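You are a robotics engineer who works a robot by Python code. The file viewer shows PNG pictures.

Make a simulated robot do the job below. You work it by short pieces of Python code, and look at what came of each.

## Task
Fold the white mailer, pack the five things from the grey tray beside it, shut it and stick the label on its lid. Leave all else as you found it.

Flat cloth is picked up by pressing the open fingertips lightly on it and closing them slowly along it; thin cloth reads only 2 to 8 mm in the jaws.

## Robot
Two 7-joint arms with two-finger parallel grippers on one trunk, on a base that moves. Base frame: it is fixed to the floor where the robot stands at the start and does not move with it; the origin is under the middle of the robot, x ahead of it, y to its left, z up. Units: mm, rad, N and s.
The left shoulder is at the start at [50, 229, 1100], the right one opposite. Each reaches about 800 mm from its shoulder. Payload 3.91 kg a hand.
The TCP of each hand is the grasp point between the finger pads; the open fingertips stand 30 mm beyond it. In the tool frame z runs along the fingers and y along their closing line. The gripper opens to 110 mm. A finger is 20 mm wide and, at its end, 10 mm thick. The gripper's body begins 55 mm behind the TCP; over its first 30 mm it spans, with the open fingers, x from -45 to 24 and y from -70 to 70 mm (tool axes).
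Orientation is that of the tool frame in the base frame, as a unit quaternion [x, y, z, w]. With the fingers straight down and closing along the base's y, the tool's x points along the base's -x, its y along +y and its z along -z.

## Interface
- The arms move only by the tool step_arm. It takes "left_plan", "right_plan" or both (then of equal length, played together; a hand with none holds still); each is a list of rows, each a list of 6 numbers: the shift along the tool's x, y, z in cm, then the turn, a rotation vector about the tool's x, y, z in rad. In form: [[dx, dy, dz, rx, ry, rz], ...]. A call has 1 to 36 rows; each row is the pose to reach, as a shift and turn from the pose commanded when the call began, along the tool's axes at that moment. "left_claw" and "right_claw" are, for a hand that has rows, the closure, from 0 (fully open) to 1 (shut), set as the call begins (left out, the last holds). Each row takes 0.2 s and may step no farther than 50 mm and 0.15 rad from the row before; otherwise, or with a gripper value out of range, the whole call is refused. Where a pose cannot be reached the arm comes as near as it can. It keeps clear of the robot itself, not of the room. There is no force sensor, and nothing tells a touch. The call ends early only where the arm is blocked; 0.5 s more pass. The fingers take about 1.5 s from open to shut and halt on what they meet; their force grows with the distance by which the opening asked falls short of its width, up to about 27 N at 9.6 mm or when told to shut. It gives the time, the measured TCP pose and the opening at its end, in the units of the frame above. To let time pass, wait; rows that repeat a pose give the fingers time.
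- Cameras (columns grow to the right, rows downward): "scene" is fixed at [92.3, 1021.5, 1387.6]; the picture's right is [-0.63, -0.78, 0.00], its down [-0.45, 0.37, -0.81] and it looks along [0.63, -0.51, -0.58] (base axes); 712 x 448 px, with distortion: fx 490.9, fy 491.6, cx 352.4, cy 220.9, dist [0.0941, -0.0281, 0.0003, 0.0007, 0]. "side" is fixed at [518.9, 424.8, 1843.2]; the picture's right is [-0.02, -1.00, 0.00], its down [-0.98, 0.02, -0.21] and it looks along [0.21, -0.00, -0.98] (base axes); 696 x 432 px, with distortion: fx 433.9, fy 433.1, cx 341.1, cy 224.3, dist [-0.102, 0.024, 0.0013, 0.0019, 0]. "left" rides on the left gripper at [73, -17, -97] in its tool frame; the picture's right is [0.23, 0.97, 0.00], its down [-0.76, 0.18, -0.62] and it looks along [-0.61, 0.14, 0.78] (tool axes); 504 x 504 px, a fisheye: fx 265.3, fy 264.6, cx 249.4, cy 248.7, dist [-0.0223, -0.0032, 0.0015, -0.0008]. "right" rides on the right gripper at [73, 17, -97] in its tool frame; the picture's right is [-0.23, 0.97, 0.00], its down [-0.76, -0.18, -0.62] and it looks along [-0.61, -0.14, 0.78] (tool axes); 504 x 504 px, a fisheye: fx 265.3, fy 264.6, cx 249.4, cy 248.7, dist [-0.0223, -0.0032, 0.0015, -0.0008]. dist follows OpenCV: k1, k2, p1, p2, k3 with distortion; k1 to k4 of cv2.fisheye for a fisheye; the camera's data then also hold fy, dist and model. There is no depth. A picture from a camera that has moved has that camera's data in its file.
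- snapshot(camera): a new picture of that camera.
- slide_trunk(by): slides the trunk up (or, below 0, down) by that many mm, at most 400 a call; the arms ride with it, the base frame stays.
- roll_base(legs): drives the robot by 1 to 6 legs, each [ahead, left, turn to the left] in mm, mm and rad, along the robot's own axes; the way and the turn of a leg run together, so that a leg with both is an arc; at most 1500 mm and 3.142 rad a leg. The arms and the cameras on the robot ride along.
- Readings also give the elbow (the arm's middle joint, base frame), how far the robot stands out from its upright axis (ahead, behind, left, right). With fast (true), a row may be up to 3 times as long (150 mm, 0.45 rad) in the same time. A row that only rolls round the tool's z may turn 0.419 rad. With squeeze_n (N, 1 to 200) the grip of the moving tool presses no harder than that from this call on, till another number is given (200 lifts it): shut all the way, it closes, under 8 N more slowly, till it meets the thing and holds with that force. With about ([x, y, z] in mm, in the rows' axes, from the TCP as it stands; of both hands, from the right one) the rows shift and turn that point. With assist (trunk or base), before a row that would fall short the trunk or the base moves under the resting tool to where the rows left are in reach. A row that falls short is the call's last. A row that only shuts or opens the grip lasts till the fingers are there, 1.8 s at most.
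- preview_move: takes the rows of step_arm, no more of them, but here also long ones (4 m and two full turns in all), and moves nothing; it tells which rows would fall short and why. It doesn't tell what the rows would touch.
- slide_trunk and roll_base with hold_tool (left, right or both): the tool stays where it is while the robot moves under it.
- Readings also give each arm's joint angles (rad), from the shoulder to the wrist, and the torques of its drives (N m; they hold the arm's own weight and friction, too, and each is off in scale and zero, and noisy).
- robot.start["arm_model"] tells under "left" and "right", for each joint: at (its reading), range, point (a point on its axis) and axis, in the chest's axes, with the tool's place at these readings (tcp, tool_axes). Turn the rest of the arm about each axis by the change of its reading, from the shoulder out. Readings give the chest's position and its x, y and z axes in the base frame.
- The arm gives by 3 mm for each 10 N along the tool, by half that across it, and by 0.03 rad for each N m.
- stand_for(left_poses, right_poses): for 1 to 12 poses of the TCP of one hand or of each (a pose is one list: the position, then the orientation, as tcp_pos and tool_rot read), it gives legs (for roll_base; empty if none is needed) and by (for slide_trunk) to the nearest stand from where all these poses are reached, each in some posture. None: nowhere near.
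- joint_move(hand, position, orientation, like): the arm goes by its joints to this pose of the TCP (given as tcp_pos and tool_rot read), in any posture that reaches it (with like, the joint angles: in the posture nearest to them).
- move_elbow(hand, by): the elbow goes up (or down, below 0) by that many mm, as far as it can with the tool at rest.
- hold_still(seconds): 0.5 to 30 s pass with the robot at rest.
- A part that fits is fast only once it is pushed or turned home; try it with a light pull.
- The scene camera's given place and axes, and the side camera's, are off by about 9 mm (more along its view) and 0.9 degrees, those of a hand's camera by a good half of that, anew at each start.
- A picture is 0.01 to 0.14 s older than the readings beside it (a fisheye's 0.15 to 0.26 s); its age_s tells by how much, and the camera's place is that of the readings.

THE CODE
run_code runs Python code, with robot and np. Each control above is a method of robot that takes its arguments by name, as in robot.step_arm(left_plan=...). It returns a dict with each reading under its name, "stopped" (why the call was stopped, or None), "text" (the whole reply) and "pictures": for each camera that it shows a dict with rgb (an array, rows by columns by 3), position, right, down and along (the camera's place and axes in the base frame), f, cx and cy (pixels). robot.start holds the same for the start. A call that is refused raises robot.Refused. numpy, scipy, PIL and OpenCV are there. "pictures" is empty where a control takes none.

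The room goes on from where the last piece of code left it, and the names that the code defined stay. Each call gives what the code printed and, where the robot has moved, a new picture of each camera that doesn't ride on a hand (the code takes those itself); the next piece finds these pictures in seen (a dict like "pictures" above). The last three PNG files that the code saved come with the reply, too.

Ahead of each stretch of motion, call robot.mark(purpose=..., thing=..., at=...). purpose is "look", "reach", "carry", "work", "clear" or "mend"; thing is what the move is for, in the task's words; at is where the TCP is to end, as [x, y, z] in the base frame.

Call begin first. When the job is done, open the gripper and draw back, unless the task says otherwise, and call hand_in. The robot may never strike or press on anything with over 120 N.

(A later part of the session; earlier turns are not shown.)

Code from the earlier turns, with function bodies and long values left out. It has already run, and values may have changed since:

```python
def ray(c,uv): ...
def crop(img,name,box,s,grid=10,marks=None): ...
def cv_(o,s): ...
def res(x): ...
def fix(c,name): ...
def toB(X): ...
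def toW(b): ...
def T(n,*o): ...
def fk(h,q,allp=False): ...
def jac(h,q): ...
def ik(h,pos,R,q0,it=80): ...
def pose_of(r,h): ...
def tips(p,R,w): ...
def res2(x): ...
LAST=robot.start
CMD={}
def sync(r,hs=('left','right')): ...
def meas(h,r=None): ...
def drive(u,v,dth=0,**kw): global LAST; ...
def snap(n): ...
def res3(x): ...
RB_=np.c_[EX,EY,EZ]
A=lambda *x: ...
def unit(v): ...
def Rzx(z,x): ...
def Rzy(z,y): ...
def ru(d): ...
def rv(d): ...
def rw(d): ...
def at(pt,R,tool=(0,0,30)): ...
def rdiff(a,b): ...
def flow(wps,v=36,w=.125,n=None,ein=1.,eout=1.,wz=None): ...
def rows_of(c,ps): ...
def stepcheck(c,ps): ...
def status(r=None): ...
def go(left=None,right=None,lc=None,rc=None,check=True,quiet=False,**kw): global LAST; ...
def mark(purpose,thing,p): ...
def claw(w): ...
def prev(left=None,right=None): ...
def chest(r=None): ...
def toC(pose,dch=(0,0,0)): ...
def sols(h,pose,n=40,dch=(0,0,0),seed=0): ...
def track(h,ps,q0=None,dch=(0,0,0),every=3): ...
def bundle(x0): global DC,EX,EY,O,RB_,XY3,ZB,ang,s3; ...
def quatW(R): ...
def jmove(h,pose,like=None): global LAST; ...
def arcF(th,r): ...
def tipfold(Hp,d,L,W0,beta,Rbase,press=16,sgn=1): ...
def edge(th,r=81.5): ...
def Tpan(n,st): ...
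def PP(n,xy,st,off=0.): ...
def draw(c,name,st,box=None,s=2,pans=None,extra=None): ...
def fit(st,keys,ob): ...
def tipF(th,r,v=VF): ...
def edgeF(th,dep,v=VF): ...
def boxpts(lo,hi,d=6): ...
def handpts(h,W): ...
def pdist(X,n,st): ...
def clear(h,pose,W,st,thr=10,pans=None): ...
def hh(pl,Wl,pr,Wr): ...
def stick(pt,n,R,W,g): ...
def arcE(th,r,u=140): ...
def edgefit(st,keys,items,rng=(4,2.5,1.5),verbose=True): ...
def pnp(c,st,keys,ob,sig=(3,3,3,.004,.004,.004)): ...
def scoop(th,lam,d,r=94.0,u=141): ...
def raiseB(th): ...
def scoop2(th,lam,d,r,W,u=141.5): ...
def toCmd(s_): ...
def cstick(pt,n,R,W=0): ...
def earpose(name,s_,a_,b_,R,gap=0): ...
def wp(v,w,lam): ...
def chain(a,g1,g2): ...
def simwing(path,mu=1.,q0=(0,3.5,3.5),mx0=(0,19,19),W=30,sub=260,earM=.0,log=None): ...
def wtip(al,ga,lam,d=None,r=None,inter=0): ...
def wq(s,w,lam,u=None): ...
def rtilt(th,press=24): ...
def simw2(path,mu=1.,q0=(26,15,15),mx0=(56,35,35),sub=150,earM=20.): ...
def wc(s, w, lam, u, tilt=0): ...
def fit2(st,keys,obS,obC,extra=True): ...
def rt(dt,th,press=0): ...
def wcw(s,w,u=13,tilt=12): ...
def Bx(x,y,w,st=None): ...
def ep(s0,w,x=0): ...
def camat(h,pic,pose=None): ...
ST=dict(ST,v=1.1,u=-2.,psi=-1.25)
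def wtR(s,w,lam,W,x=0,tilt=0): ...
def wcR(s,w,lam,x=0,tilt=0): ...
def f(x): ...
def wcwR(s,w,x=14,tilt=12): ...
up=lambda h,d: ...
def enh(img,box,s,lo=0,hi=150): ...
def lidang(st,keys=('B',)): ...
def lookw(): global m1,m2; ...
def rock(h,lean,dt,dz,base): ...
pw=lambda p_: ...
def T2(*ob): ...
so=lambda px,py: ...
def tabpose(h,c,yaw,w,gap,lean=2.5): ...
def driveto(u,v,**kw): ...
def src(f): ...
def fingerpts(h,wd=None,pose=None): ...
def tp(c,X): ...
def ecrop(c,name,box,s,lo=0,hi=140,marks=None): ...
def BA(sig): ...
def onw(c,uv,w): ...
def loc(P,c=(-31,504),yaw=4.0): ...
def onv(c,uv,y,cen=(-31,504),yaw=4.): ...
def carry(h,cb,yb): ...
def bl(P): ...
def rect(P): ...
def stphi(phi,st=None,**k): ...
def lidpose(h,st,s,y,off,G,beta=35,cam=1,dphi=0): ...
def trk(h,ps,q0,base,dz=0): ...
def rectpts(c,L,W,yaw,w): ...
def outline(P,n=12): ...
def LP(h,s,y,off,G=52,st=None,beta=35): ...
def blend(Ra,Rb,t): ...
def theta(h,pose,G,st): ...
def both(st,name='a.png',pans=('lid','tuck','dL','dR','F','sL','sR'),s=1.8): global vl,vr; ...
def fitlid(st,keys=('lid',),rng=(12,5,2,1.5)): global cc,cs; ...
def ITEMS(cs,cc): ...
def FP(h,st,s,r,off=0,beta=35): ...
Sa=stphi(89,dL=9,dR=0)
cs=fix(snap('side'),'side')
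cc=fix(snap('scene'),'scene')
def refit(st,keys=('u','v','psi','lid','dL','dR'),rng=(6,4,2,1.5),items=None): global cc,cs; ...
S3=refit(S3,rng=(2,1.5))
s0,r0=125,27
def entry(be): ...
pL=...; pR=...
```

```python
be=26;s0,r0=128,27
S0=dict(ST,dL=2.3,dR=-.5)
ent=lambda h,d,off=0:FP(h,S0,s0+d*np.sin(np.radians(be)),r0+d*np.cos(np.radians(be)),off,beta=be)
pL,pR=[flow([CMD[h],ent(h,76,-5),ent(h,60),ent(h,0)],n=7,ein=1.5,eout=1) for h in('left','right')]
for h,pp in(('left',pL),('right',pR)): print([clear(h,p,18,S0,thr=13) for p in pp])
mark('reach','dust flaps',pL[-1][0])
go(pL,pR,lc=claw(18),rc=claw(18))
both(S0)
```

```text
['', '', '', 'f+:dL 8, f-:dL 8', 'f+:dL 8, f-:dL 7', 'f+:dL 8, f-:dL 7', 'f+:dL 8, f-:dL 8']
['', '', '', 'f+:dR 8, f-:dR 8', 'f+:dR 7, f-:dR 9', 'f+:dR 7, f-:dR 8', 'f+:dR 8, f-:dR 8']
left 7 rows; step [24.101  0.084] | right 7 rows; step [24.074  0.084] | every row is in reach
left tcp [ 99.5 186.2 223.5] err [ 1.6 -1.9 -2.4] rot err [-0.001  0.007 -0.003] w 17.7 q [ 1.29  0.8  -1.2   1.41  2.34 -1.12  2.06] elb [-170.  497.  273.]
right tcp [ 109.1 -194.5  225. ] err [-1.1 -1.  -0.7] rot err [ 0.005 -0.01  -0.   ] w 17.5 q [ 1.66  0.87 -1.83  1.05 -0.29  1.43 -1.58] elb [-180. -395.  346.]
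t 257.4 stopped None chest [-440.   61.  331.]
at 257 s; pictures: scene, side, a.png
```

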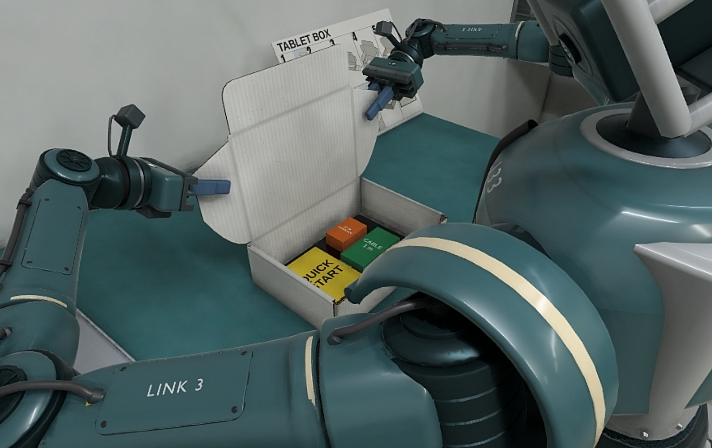

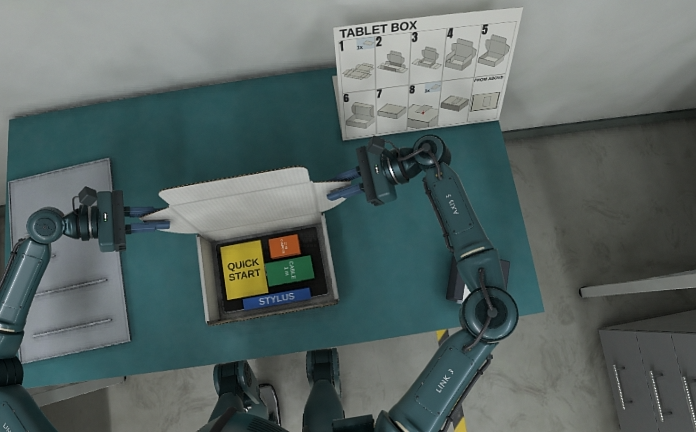

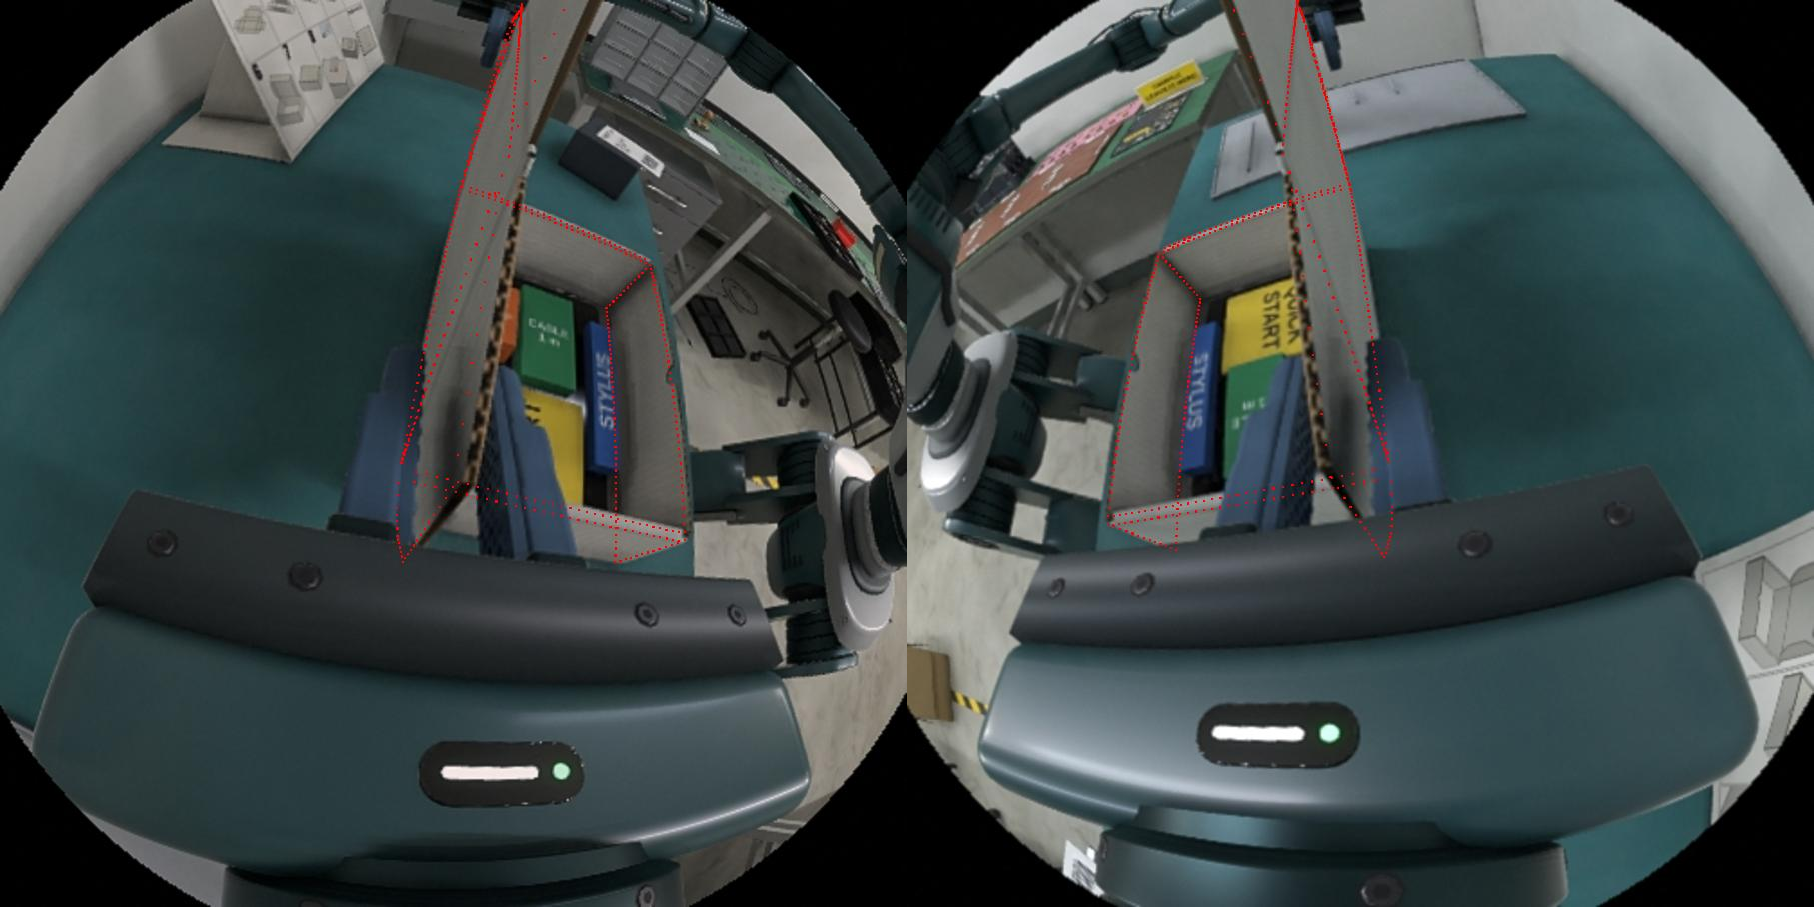

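```python
tw={h:[CMD[h]]+flow([CMD[h]]+[FP(h,dict(ST,dL=t,dR=t),s0,r0,beta=be) for t in(10,20,30,41)],w=.12,ein=1.3,eout=1) for h in('left','right')}
mark('work','dust flaps',tw['left'][-1][0])
go(tw['left'],tw['right'],lc=1,rc=1,squeeze_n=20)
S4=refit(dict(ST,dL=40,dR=40),rng=(3,2,1.5))
both(S4)
```

```text
left 9 rows; step [5.523 0.102] | right 9 rows; step [5.929 0.11 ] | every row is in reach
left tcp [ 66.4 173.2 225.9] err [ 1.3 -0.9 -2.5] rot err [-0.003  0.005  0.001] w 2.6 q [ 0.53  0.06 -0.    2.07  0.79 -1.66  2.83] elb [-213.  311.   70.]
right tcp [  74.1 -182.3  228.4] err [ 0.  -1.1 -0. ] rot err [ 0.008 -0.009  0.   ] w 2.7 q [ 2.02  1.27 -2.13  1.89 -0.77  0.46 -0.76] elb [-289. -459.  366.]
t 262.1 stopped None chest [-439.   62.  328.]
{'u': -9.75, 'v': -6.96, 'psi': 0.73, 'lid': 0.55, 'dL': 40.48, 'dR': 38.03} n 60 med 0.33
at 262 s; pictures: scene, side, a.png
```

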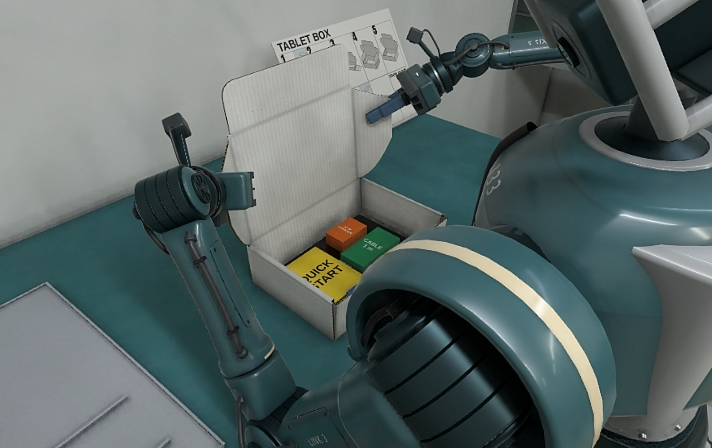

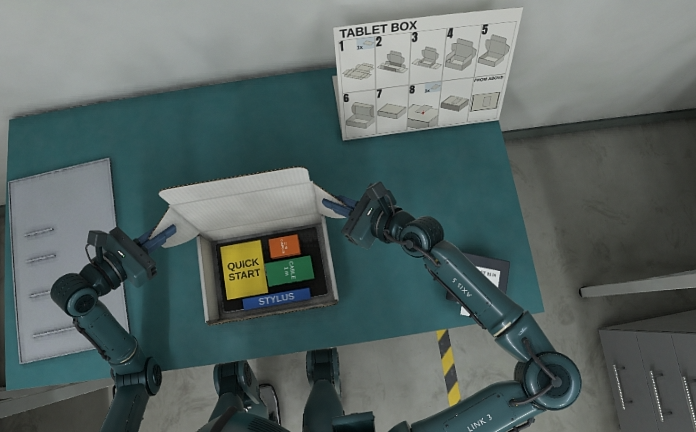

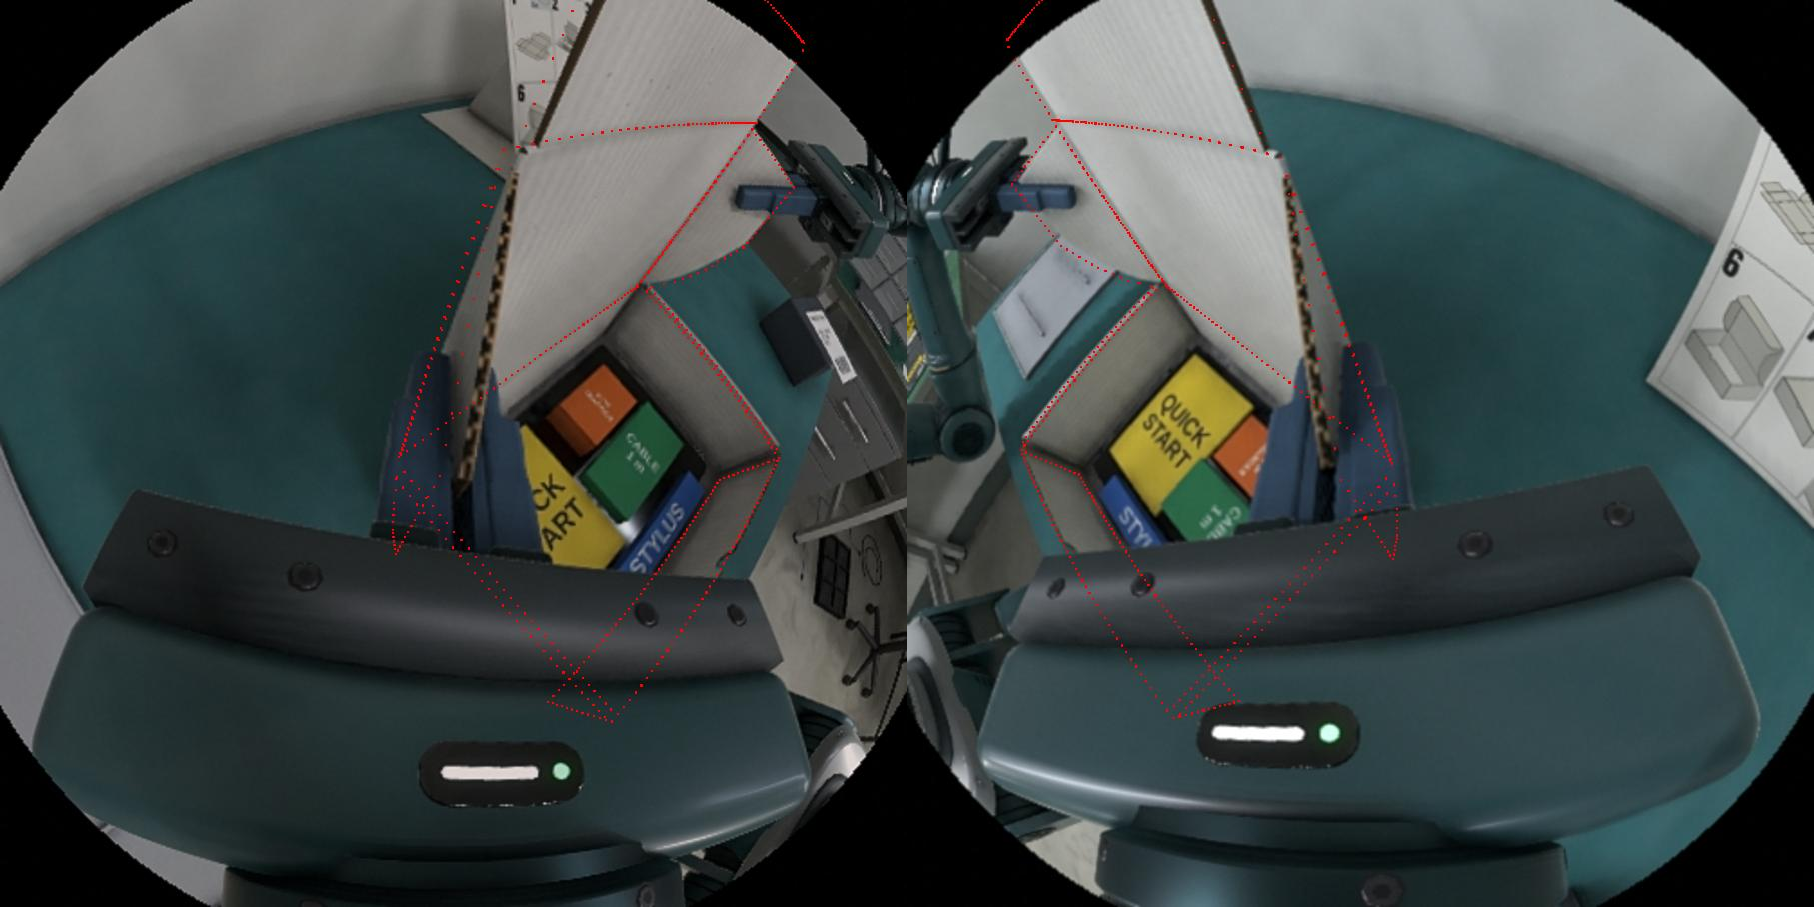

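```python
ST.update(u=-10,v=-4.8,psi=.8,lid=.5)
def LT(h,s,y,off,tw_,G=80,st=None,beta=35):
    """as LP, with the hand turned by tw_ about the crease direction"""
    st=st or ST;g=1 if h=='left' else -1
    R=FP(h,dict(st,dL=tw_,dR=tw_),0,0,beta=beta)[1];ez=Tpan('dL' if g==1 else 'dR',dict(st,dL=tw_,dR=tw_))[:3,2]
    return (PP('lid',(182.5+s,g*y),st,off)-30*R[:,2]-G/2*ez,R)
ex_={h:[CMD[h]]+flow([CMD[h],LT(h,136,172,54,24,beta=30),LT(h,143,222,43,6,beta=34),LT(h,144,229,20,0)],v=26,w=.12,ein=1.5,eout=1.3) for h in('left','right')}
for h in ex_: print([clear(h,p,min(80,15+14*i),dict(ST,dL=20,dR=20),thr=9) for i,p in enumerate(ex_[h])])
track('left',ex_['left'],every=2)
mark('reach','dust flaps',ex_['left'][-1][0])
go(ex_['left'],ex_['right'],lc=claw(80),rc=claw(80),squeeze_n=200)
S4=refit(dict(ST,dL=16,dR=16),keys=('dL','dR','lid'),rng=(5,3));S4=refit(S4,rng=(2,1.5))
both(S4)
```

```text
['f-:dL -1', 'f-:dL -1', 'f-:dL 2', '', '', '', '', '', '', '']
['f+:dR -1', 'f+:dR -1', 'f+:dR 6', '', '', '', '', '', '']
0 [ 0.54  0.02  0.02  2.07  0.76 -1.7   2.8 ] elb [ 226.  236. -256.] m 0.2 e 0.0
2 [ 0.58  0.12  0.02  2.    0.93 -1.71  2.77] elb [ 237.  267. -246.] m 0.23 e 0.0
4 [ 0.7   0.4  -0.11  1.81  1.32 -1.61  2.69] elb [ 249.  349. -206.] m 0.31 e 0.0
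6 [ 0.89  0.65 -0.39  1.57  1.7  -1.53  2.46] elb [ 257.  411. -143.] m 0.48 e 0.0
8 [ 1.14  0.67 -0.68  1.25  1.92 -1.59  2.17] elb [285. 411. -90.] m 0.41 e 0.0
9 [ 1.2   0.66 -0.76  1.17  1.96 -1.59  2.11] elb [291. 409. -77.] m 0.41 e 0.0
left 10 rows; step [18.215  0.106] | right 10 rows; step [19.284  0.119] | every row is in reach
left tcp [124.1 250.3 241.3] err [ 0.9 -0.3 -3.1] rot err [-0.003  0.011 -0.003] w 79.9 q [ 1.05  0.42 -0.27  1.15  1.56 -1.86  2.15] elb [-131.  411.  203.]
right tcp [ 129.5 -256.1  244.4] err [-0.8  0.3 -0. ] rot err [ 0.004 -0.003 -0.001] w 79.7 q [ 1.74  0.78 -1.91  0.73 -0.37  1.65 -1.61] elb [-157. -374.  364.]
t 265.6 stopped None chest [-439.   62.  330.]
{'dL': 16.65, 'dR': 14.72, 'lid': 0.73} n 76 med 0.38
{'u': -10.93, 'v': -7.46, 'psi': 1.11, 'lid': 0.51, 'dL': 15.76, 'dR': 15.38} n 76 med 0.35
at 266 s; pictures: scene, side, a.png
```

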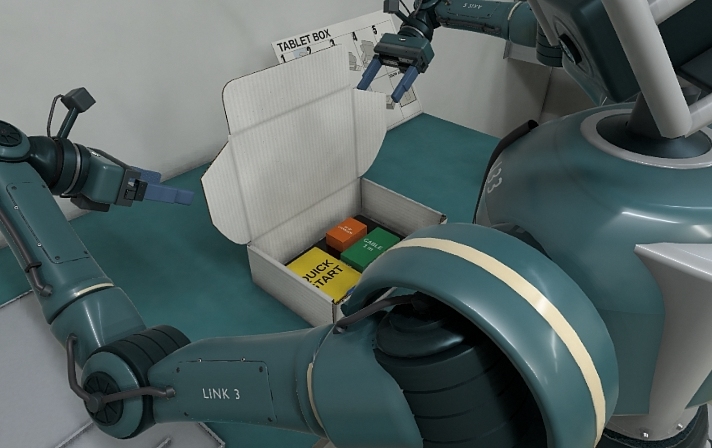

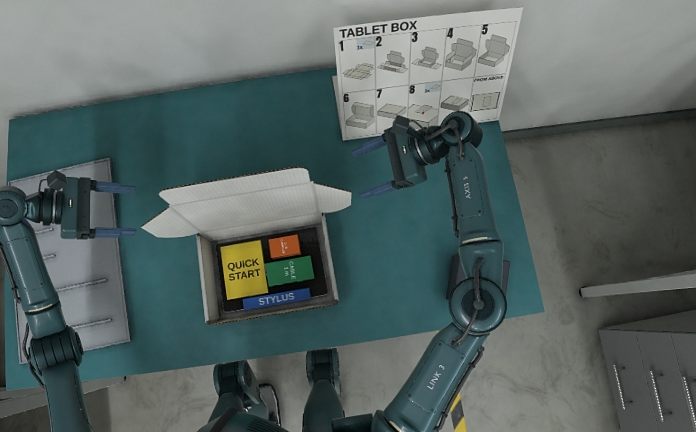

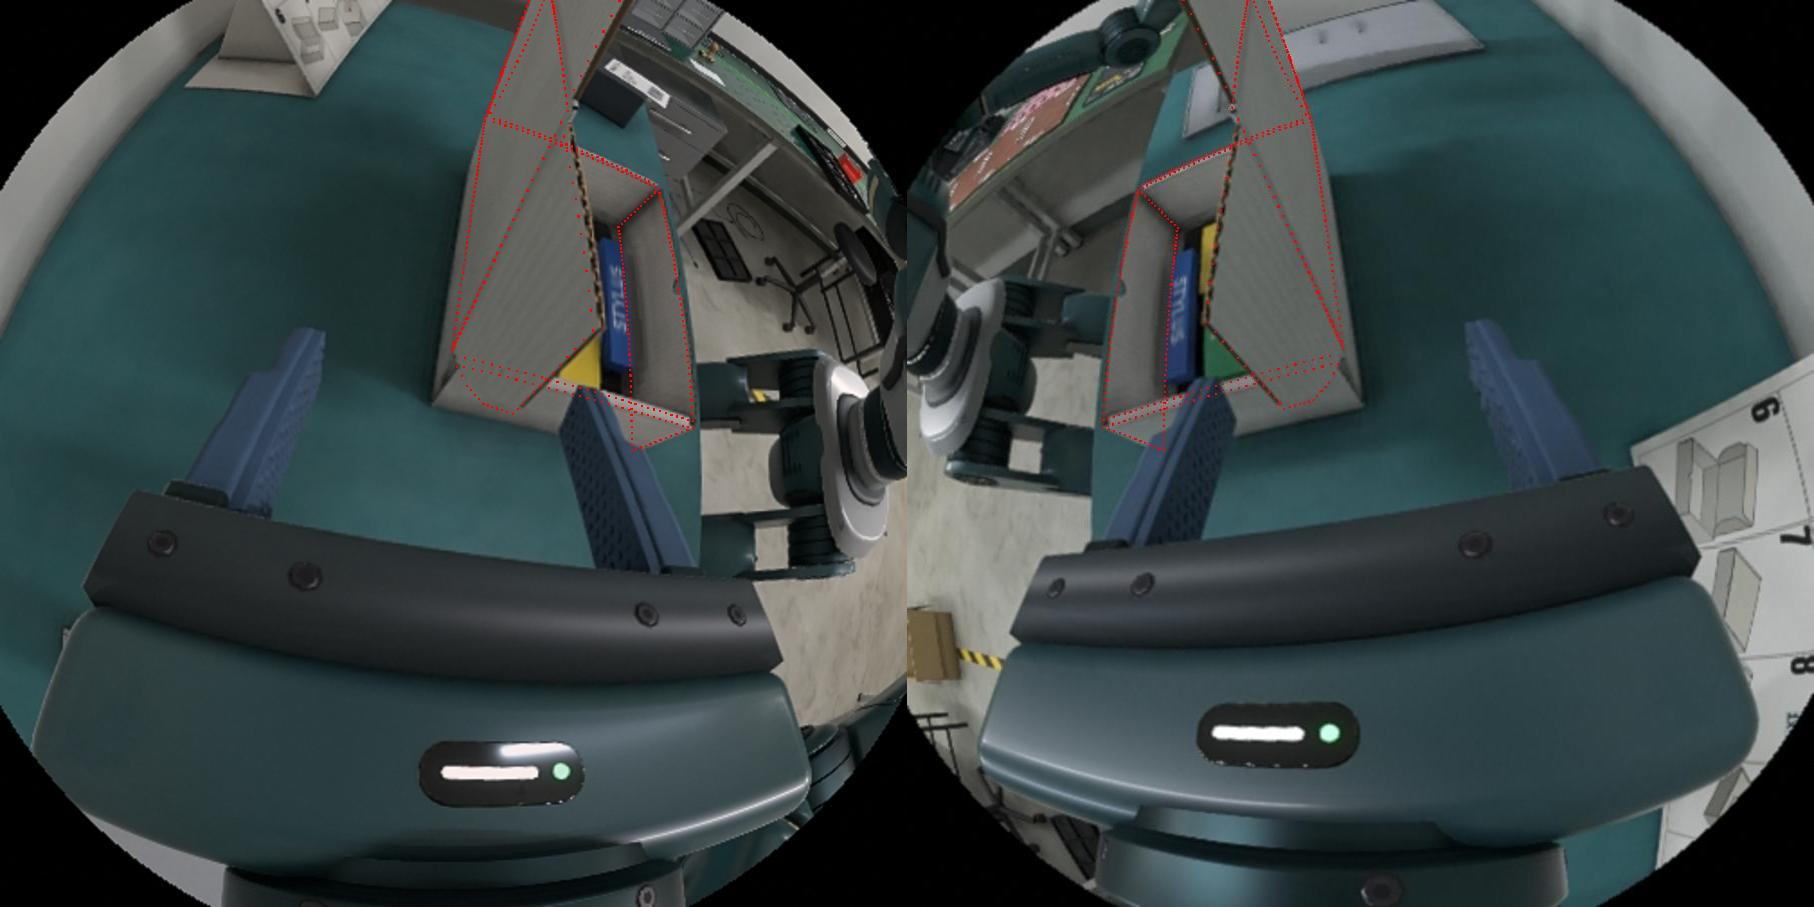

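```python
ST.update(u=-10.9,v=-5.2,psi=1.1,lid=.5,dL=15.8,dR=15.4)
ecrop(vl,'a.png',(270,160,370,260),10,lo=10,hi=150)
ecrop(vr,'b.png',(130,160,230,260),10,lo=10,hi=150)
```

```text
at 266 s; pictures: a.png, b.png
```

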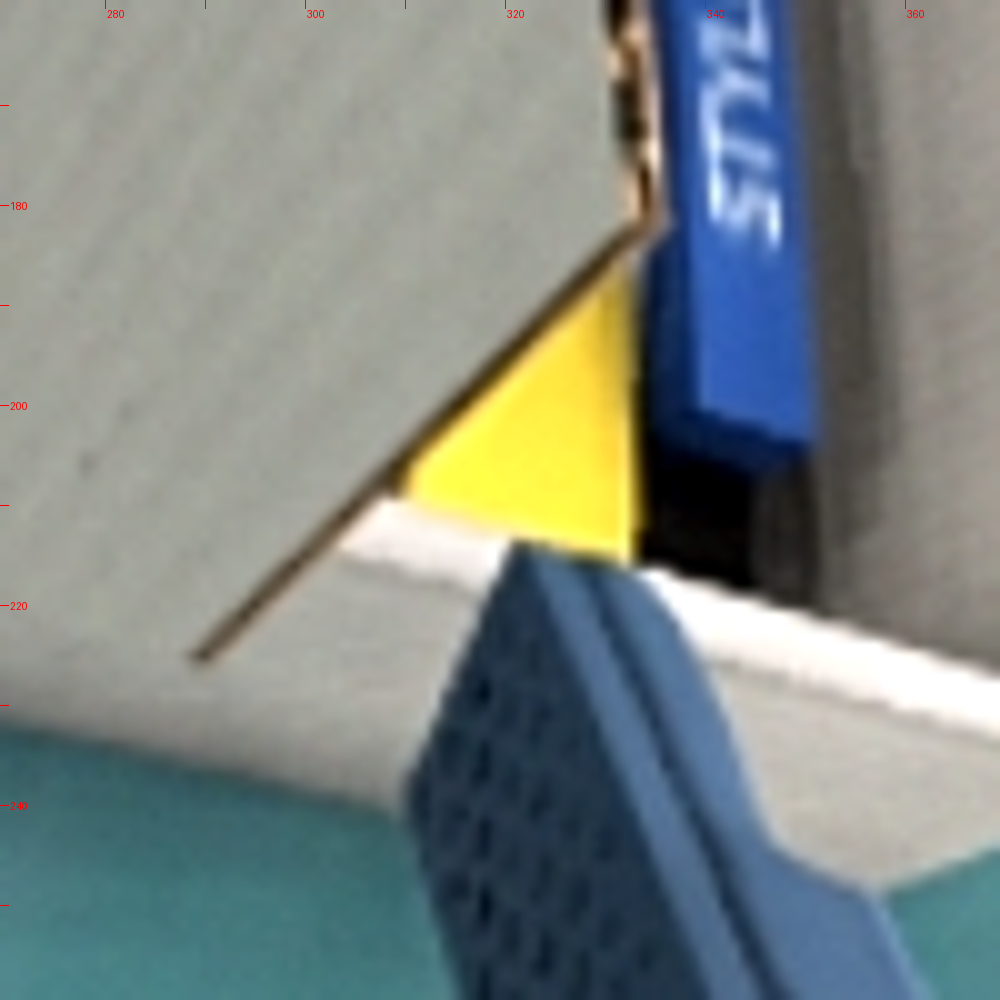

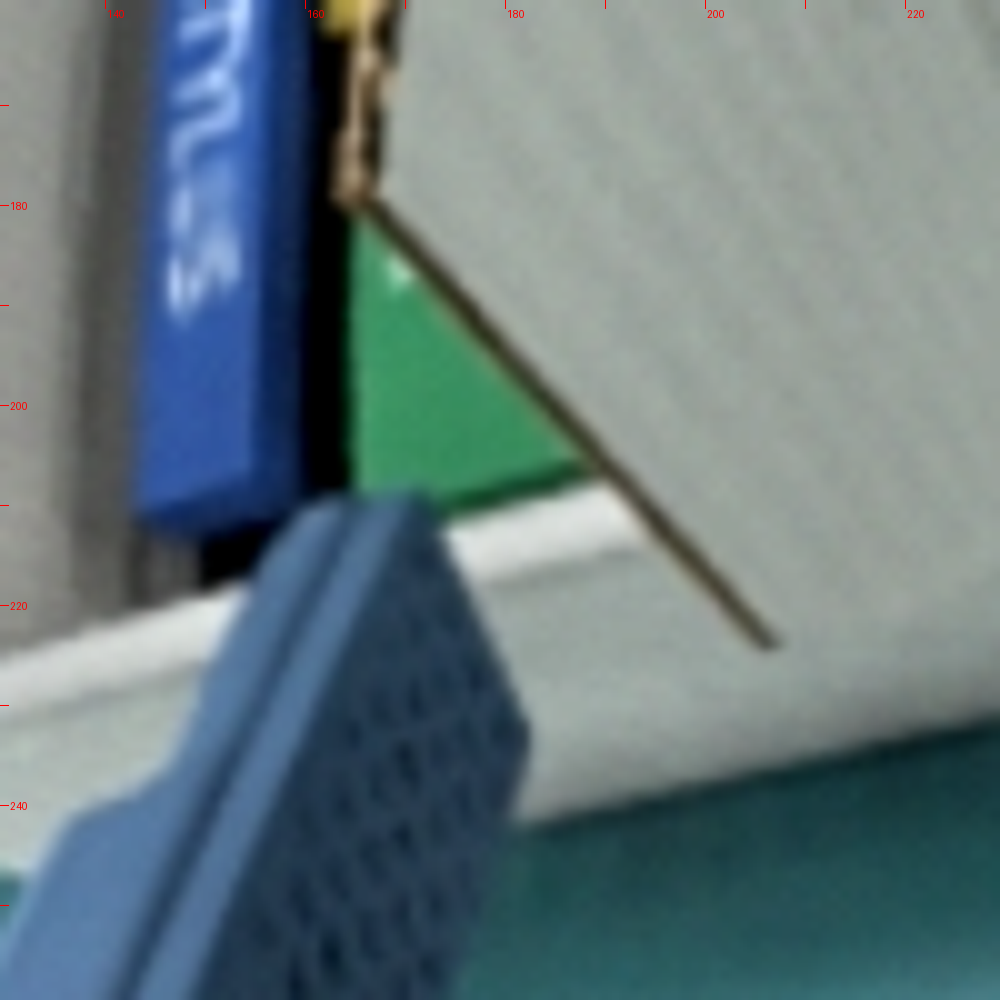

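```python
def lidc(X,st=None):
    T_=Tpan('lid',st or ST);Y=(np.array(X)-T_[:3,3])@T_[:3,:3];return Y-A(182.5,0,0)
def ons(c,uv,s,st=None):
    o=lidc(toB(c['position']),st);d=(RB_.T@ray(c,uv))@Tpan('lid',st or ST)[:3,:3];return (o+d*(s-o[0])/d[0]).round(1)
a_=cv_((270,160),10);b_=cv_((130,160),10)
for h,c,f,fg,fl,dw in(('left',vl,a_,[(515,538),(402,795)],[(650,225),(200,660)],-2.8),('right',vr,b_,[(425,488),(532,738)],[(355,200),(770,647)],0)):
    print(h,'pad corners seen',ons(c,f(*fg[0]),152.2),ons(c,f(*fg[1]),135.8),' model',[lidc(x).round(1) for x in fingerpts(h) if 17<lidc(x)[2]<24])
    print('   flap corners seen',ons(c,f(*fl[0]),161.9-dw),ons(c,f(*fl[1]),81.5-dw),' model',lidc(PP('dL' if h=='left' else 'dR',(344.4,211.3*(1 if h=='left' else -1)),ST)).round(1))
def track0(h,ps,q0=None,every=3):
    """least joint motion, no posture term"""
    q=np.array(LAST[h+'_joint angles'] if q0 is None else q0);out=[]
    for i,p in enumerate(ps):
        q,e,er,el=ik(h,*toC(p),q,it=10);out.append((q,el))
        if i%every==0 or i==len(ps)-1: print(i,q.round(2),'elb',(toB(LAST['chest position'])+el).round(),round(e,1))
    return q
def arc(h,th,G=80,st=None,e=3.,s=144):
    t=np.radians(th);return LP(h,s,137+74.3*np.cos(t)+1.5*np.sin(t)+5.7,74.3*np.sin(t)-1.5*np.cos(t)-e,G,st)
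fo=flow([CMD['left']]+[arc('left',t) for t in(16,30,45,60,75,90,105)],v=14)
sw=flow([LP('left',146,118,20.5,22,st=stphi(p)) for p in(94,80,65,50,35,16)])
track0('left',fo+sw)
```

```text
left pad corners seen [152.2 223.8  19.8] [135.8 234.3  20.4]  model [array([136.4, 234.7,  18.2]), array([152.9, 223.2,  18.1])]
   flap corners seen [164.7 208.7  22.3] [ 84.3 205.4  23.5]  model [161.9 208.5  20.2]
right pad corners seen [ 152.2 -223.5   20.2] [ 135.8 -233.3   20.9]  model [array([ 135.7, -234.7,   20.1]), array([ 152.2, -223.3,   20.1])]
   flap corners seen [ 161.9 -209.1   20.1] [  81.5 -206.    21.8]  model [ 161.9 -208.6   19.7]
0 [ 1.05  0.42 -0.27  1.17  1.55 -1.85  2.17] elb [-132.  412.  204.] 0.0
3 [ 0.97  0.42 -0.25  1.36  1.57 -1.83  2.29] elb [-143.  412.  184.] 0.0
6 [ 0.91  0.39 -0.26  1.5   1.56 -1.79  2.4 ] elb [-148.  404.  169.] 0.0
9 [ 0.92  0.33 -0.31  1.54  1.52 -1.75  2.45] elb [-142.  385.  166.] 0.0
12 [ 0.87  0.33 -0.32  1.65  1.44 -1.66  2.38] elb [-151.  386.  154.] 0.0
15 [ 0.63  0.42 -0.28  2.04  1.31 -1.5   2.25] elb [-206.  411.  109.] 0.0
18 [ 0.3   0.47 -0.25  2.3   1.13 -1.25  1.98] elb [-287.  427.   70.] 0.0
21 [-0.06  0.5  -0.25  2.37  1.03 -0.86  1.52] elb [-385.  435.   55.] 0.0
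23 [-0.18  0.54 -0.29  2.33  1.11 -0.63  1.21] elb [-418.  445.   61.] 0.0
at 266 s; pictures: none, as the robot has not moved
```

```python
COR={'left':(-.2,2.5),'right':(.5,0)}
def arcp(h,th,back=0,G=80,st=None,s=144,k=1):
    t=np.radians(th);return LP(h,s+(2 if h=='left' else 0),137+74.3*np.cos(t)+1.5*np.sin(t)+5.7+COR[h][0],74.3*np.sin(t)-1.5*np.cos(t)-3+k*COR[h][1]-back,G,st)
def pre(h,y): return LP(h,144+(2 if h=='left' else 0),y+COR[h][0],16.3+COR[h][1],80)
pl={h:[pre(h,223),pre(h,216.5),pre(h,213),pre(h,211.5),arcp(h,29,9),arcp(h,35,6),arcp(h,41,4)] for h in('left','right')}
mark('work','dust flaps',arcp('left',105)[0])
go(pl['left'],pl['right'])
S4=refit(dict(ST,dL=41,dR=41,lid=-1),keys=('dL','dR','lid'),rng=(4,3));S4=refit(S4,rng=(2,1.5))
both(S4)
```

```text
left 7 rows; step [10.468  0.005] | right 7 rows; step [10.468  0.005] | every row is in reach
left tcp [ 99.7 220.6 244.9] err [ 1.1 -0.4 -3.2] rot err [-0.003  0.008 -0.001] w 80.0 q [ 0.99  0.45 -0.32  1.34  1.62 -1.79  2.28] elb [-143.  421.  190.]
right tcp [ 107.9 -229.7  246. ] err [-1.7 -2.   0.1] rot err [ 0.    -0.005  0.007] w 79.7 q [ 1.79  0.87 -1.91  1.   -0.4   1.52 -1.53] elb [-180. -393.  369.]
t 267.3 stopped None chest [-439.   62.  330.]
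{'dL': 38.31, 'dR': 37.68, 'lid': -0.0} n 75 med 0.36
{'u': -10.45, 'v': -7.38, 'psi': 0.83, 'lid': 0.1, 'dL': 38.7, 'dR': 37.75} n 75 med 0.27
at 267 s; pictures: scene, side, a.png
```

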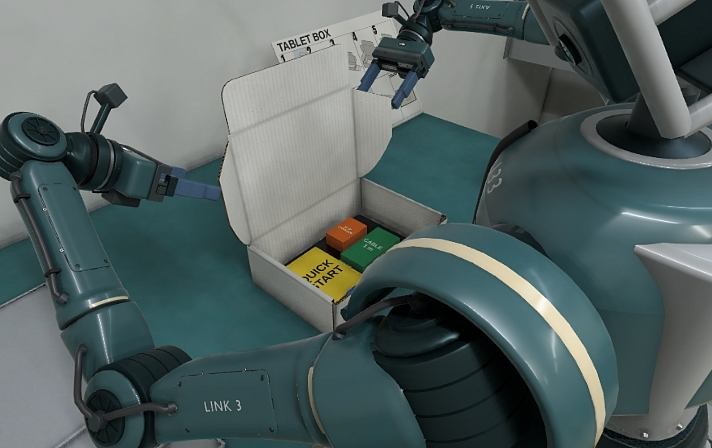

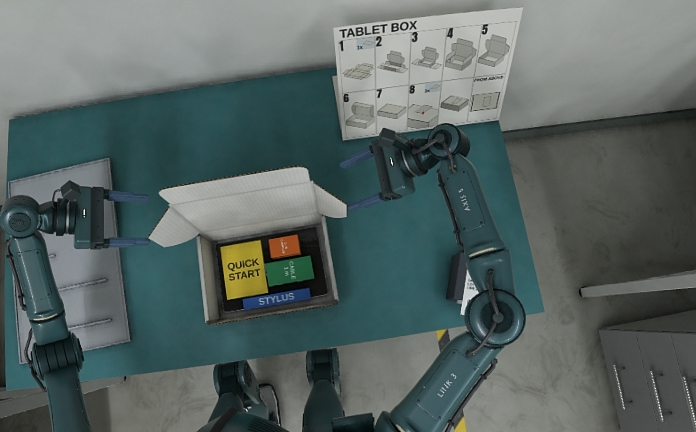

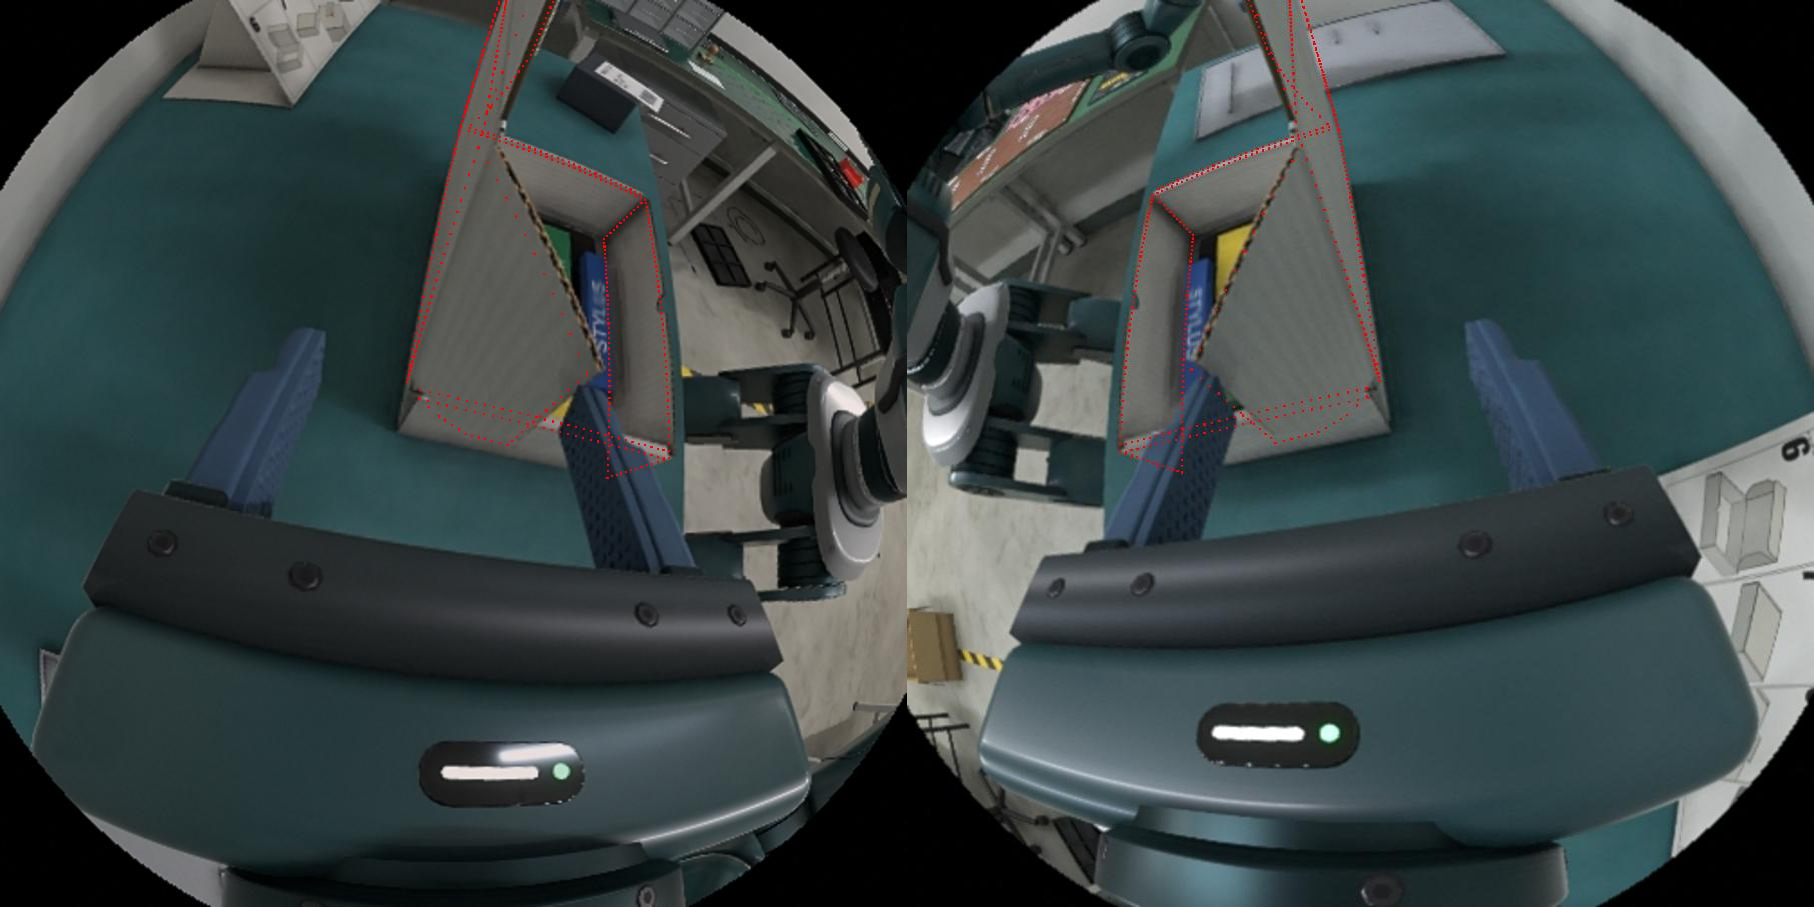

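```python
pl={h:flow([CMD[h]]+[arcp(h,t,b) for t,b in((52,3),(65,2),(78,1.5),(90,1),(100,1),(109,1))],v=13,ein=.8,eout=1) for h in('left','right')}
for h in pl: print([clear(h,p,80,ST,thr=6,pans=['lid','tuck']) for p in pl[h]])
go(pl['left'],pl['right'])
def ITEMS2(cs,cc): return [(cs,'tuck',(455,-110),(455,110)),(cc,'tuck',(380,132.5),(436,132.5)),(cs,'tuck',(380,132.5),(436,132.5)),
 (cs,'F',(-181.5,-130),(-181.5,-30)),(cs,'F',(-181.5,130),(-181.5,30)),(cs,'sR',(-90,-233),(10,-233)),(cs,'sL',(-90,233),(10,233))]
S4=refit(dict(ST,dL=107,dR=107),keys=('u','v','psi','lid'),rng=(3,2,1.5),items=ITEMS2)
both(S4)
```

```text
['', '', '', '', '', '', '', '']
['', '', '', '', '', '', '', '']
left 8 rows; step [12.858  0.   ] | right 8 rows; step [12.861  0.   ] | every row is in reach
left tcp [ 74.7 142.6 247. ] err [ 0.7  1.8 -2.9] rot err [-0.003  0.011 -0.003] w 79.9 q [ 0.95  0.35 -0.39  1.51  1.56 -1.69  2.45] elb [-140.  392.  175.]
right tcp [  80.4 -151.1  249.7] err [-1.6 -2.6  2. ] rot err [ 0.005 -0.003  0.005] w 79.7 q [ 1.85  0.92 -1.92  1.35 -0.42  1.26 -1.37] elb [-192. -403.  377.]
t 269.4 stopped None chest [-439.   62.  330.]
{'u': -10.72, 'v': -7.17, 'psi': 0.87, 'lid': 0.03} n 47 med 0.31
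at 269 s; pictures: scene, side, a.png
```

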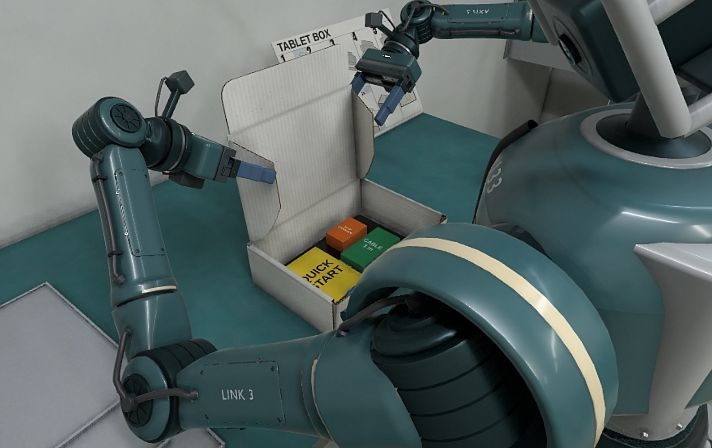

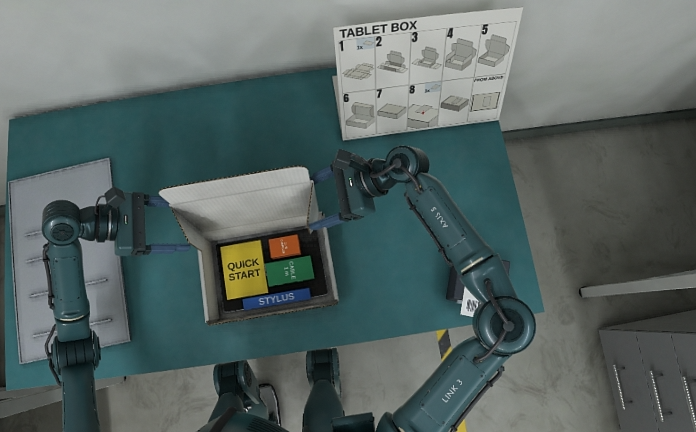

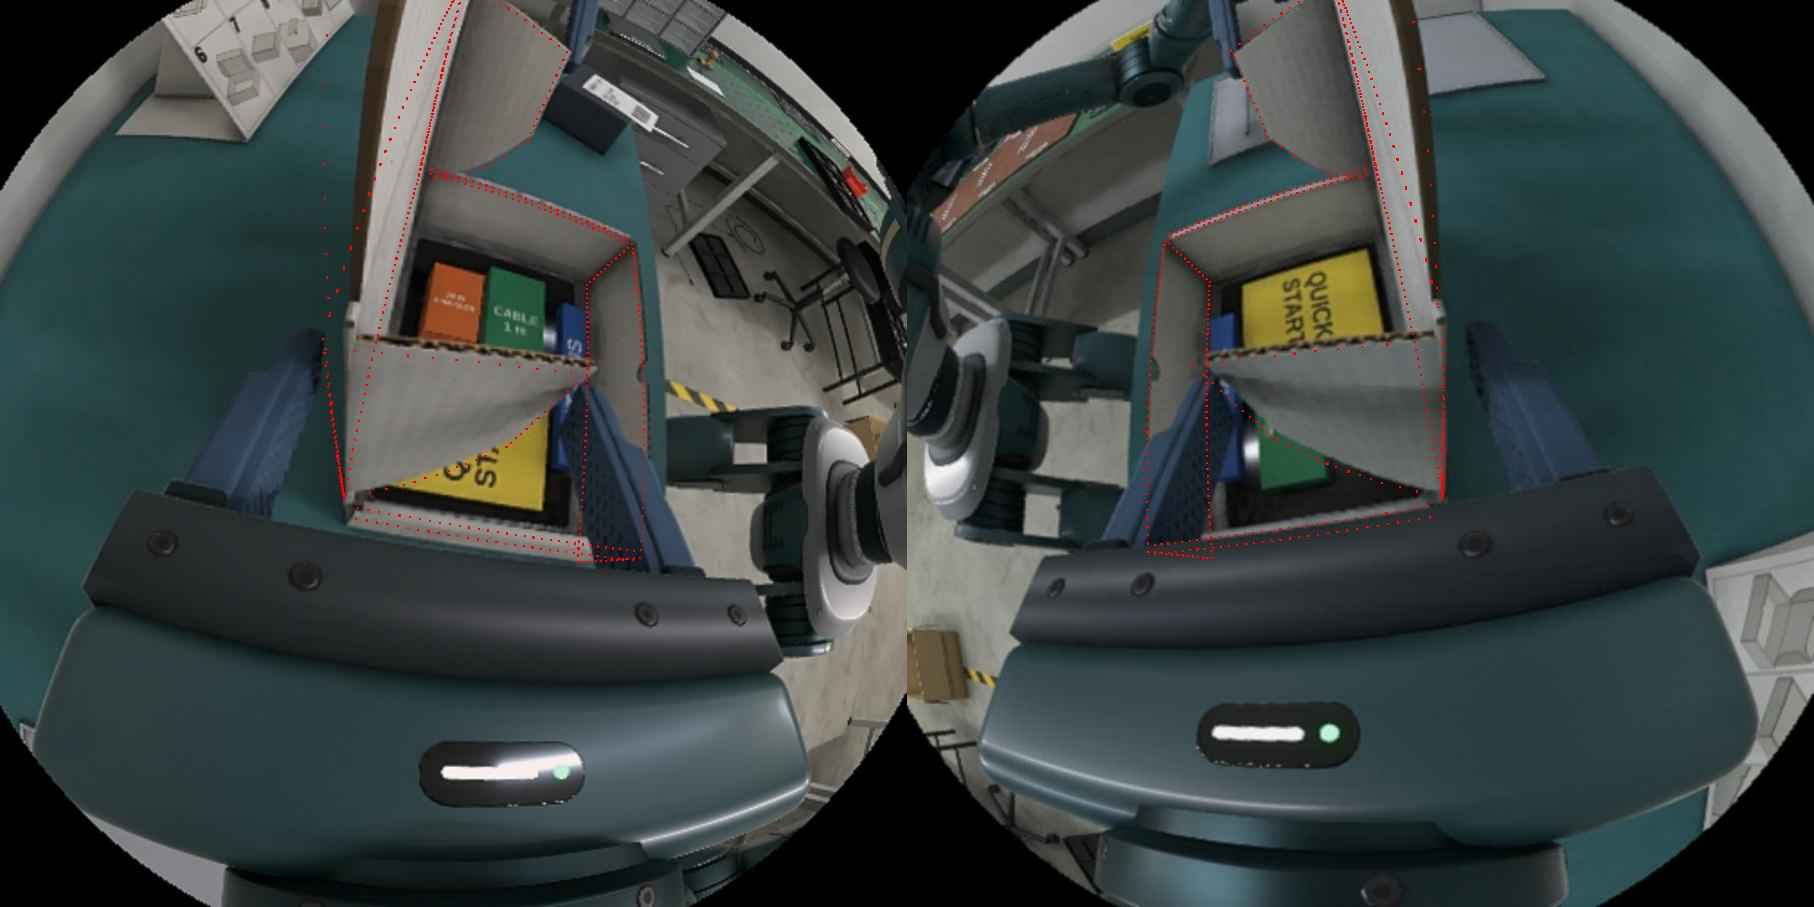

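```python
ST.update(u=-10.7,v=-4.9,psi=.9,lid=.2)
def HP(h,y,c,st=None,s=144):
    """holding pose: TCP c in front of the lid's mid-plane"""
    return LP(h,s+(2 if h=='left' else 0),y+COR[h][0],c+COR[h][1],0,st)
print(lidc(CMD['left'][0]),lidc(HP('left',119.9,26.7)[0]))
clL=[HP('left',y,c) for y,c in((119.5,25),(118.5,21),(117.5,16.5),(117,15))]
clR=[HP('right',y,c) for y,c in((119.9,26.2),(119.9,25.7),(119.9,25.5),(119.9,25.5))]
swL=flow([HP('left',117,15,stphi(p)) for p in(94.3,80,65,50,35,19)]);swR=flow([HP('right',119.9,25.5,stphi(p)) for p in(94.3,80,65,50,35)])
prev(clL+swL,clR+swR)
track0('left',clL+swL,every=4);track0('right',clR+swR,every=4)
print(clear('left',swL[-1],34,stphi(19,dL=132,dR=88,tuck=104),thr=15))
go(clL,clR,lc=claw(26),rc=claw(48))
S4=refit(dict(ST,dL=130,dR=114),keys=('u','v','psi','lid'),rng=(3,2,1.5),items=ITEMS2)
both(S4)
```

```text
[162.999 144.312  30.801] [163.207 144.275  29.2  ]
left 16 rows; step [19.97   0.121] | right 16 rows; step [19.134  0.117] | every row is in reach
0 [ 0.96  0.35 -0.39  1.5   1.56 -1.69  2.45] elb [-138.  390.  176.] 0.0
4 [ 0.95  0.35 -0.39  1.53  1.53 -1.66  2.42] elb [-140.  390.  174.] 0.0
8 [ 0.61  0.49 -0.33  2.08  1.33 -1.41  2.26] elb [-215.  430.  114.] 0.0
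12 [ 0.12  0.56 -0.29  2.37  1.06 -1.    1.82] elb [-337.  452.   69.] 0.0
15 [-0.13  0.61 -0.34  2.33  1.07 -0.6   1.35] elb [-404.  463.   72.] 0.0
0 [ 1.84  0.91 -1.92  1.34 -0.42  1.26 -1.36] elb [-189. -400.  379.] 0.0
4 [ 1.85  0.95 -1.92  1.41 -0.44  1.2  -1.38] elb [-199. -408.  378.] 0.0
8 [ 1.84  1.31 -1.92  1.94 -0.66  0.77 -1.63] elb [-293. -462.  350.] 0.0
12 [ 1.59  1.53 -1.96  2.2  -0.46  0.37 -2.47] elb [-359. -476.  323.] 0.0
13 [ 1.55  1.54 -1.97  2.21 -0.33  0.34 -2.67] elb [-362. -476.  322.] 0.0
f+:tuck 9, f+:eFL 4, f+:oL 2, f+:sL 0, f+:iL 1, f+:dL 2, f-:lid -1, f-:dL -1
left 4 rows; step [4.61  0.006] | right 4 rows; step [1.091 0.006] | every row is in reach
left tcp [ 89.2 138.7 247.2] err [ 1.8  0.7 -1.9] rot err [-0.001  0.003 -0.   ] w 26.6 q [ 0.98  0.33 -0.4   1.44  1.55 -1.68  2.42] elb [-134.  386.  182.]
right tcp [  83.7 -149.7  250. ] err [-0.1 -1.3  2.3] rot err [ 0.003 -0.008  0.   ] w 47.8 q [ 1.84  0.91 -1.92  1.34 -0.42  1.26 -1.37] elb [-192. -400.  381.]
t 270.5 stopped None chest [-439.   62.  330.]
{'u': -11.48, 'v': -7.15, 'psi': 0.82, 'lid': 1.7} n 47 med 0.24
at 271 s; pictures: scene, side, a.png
```

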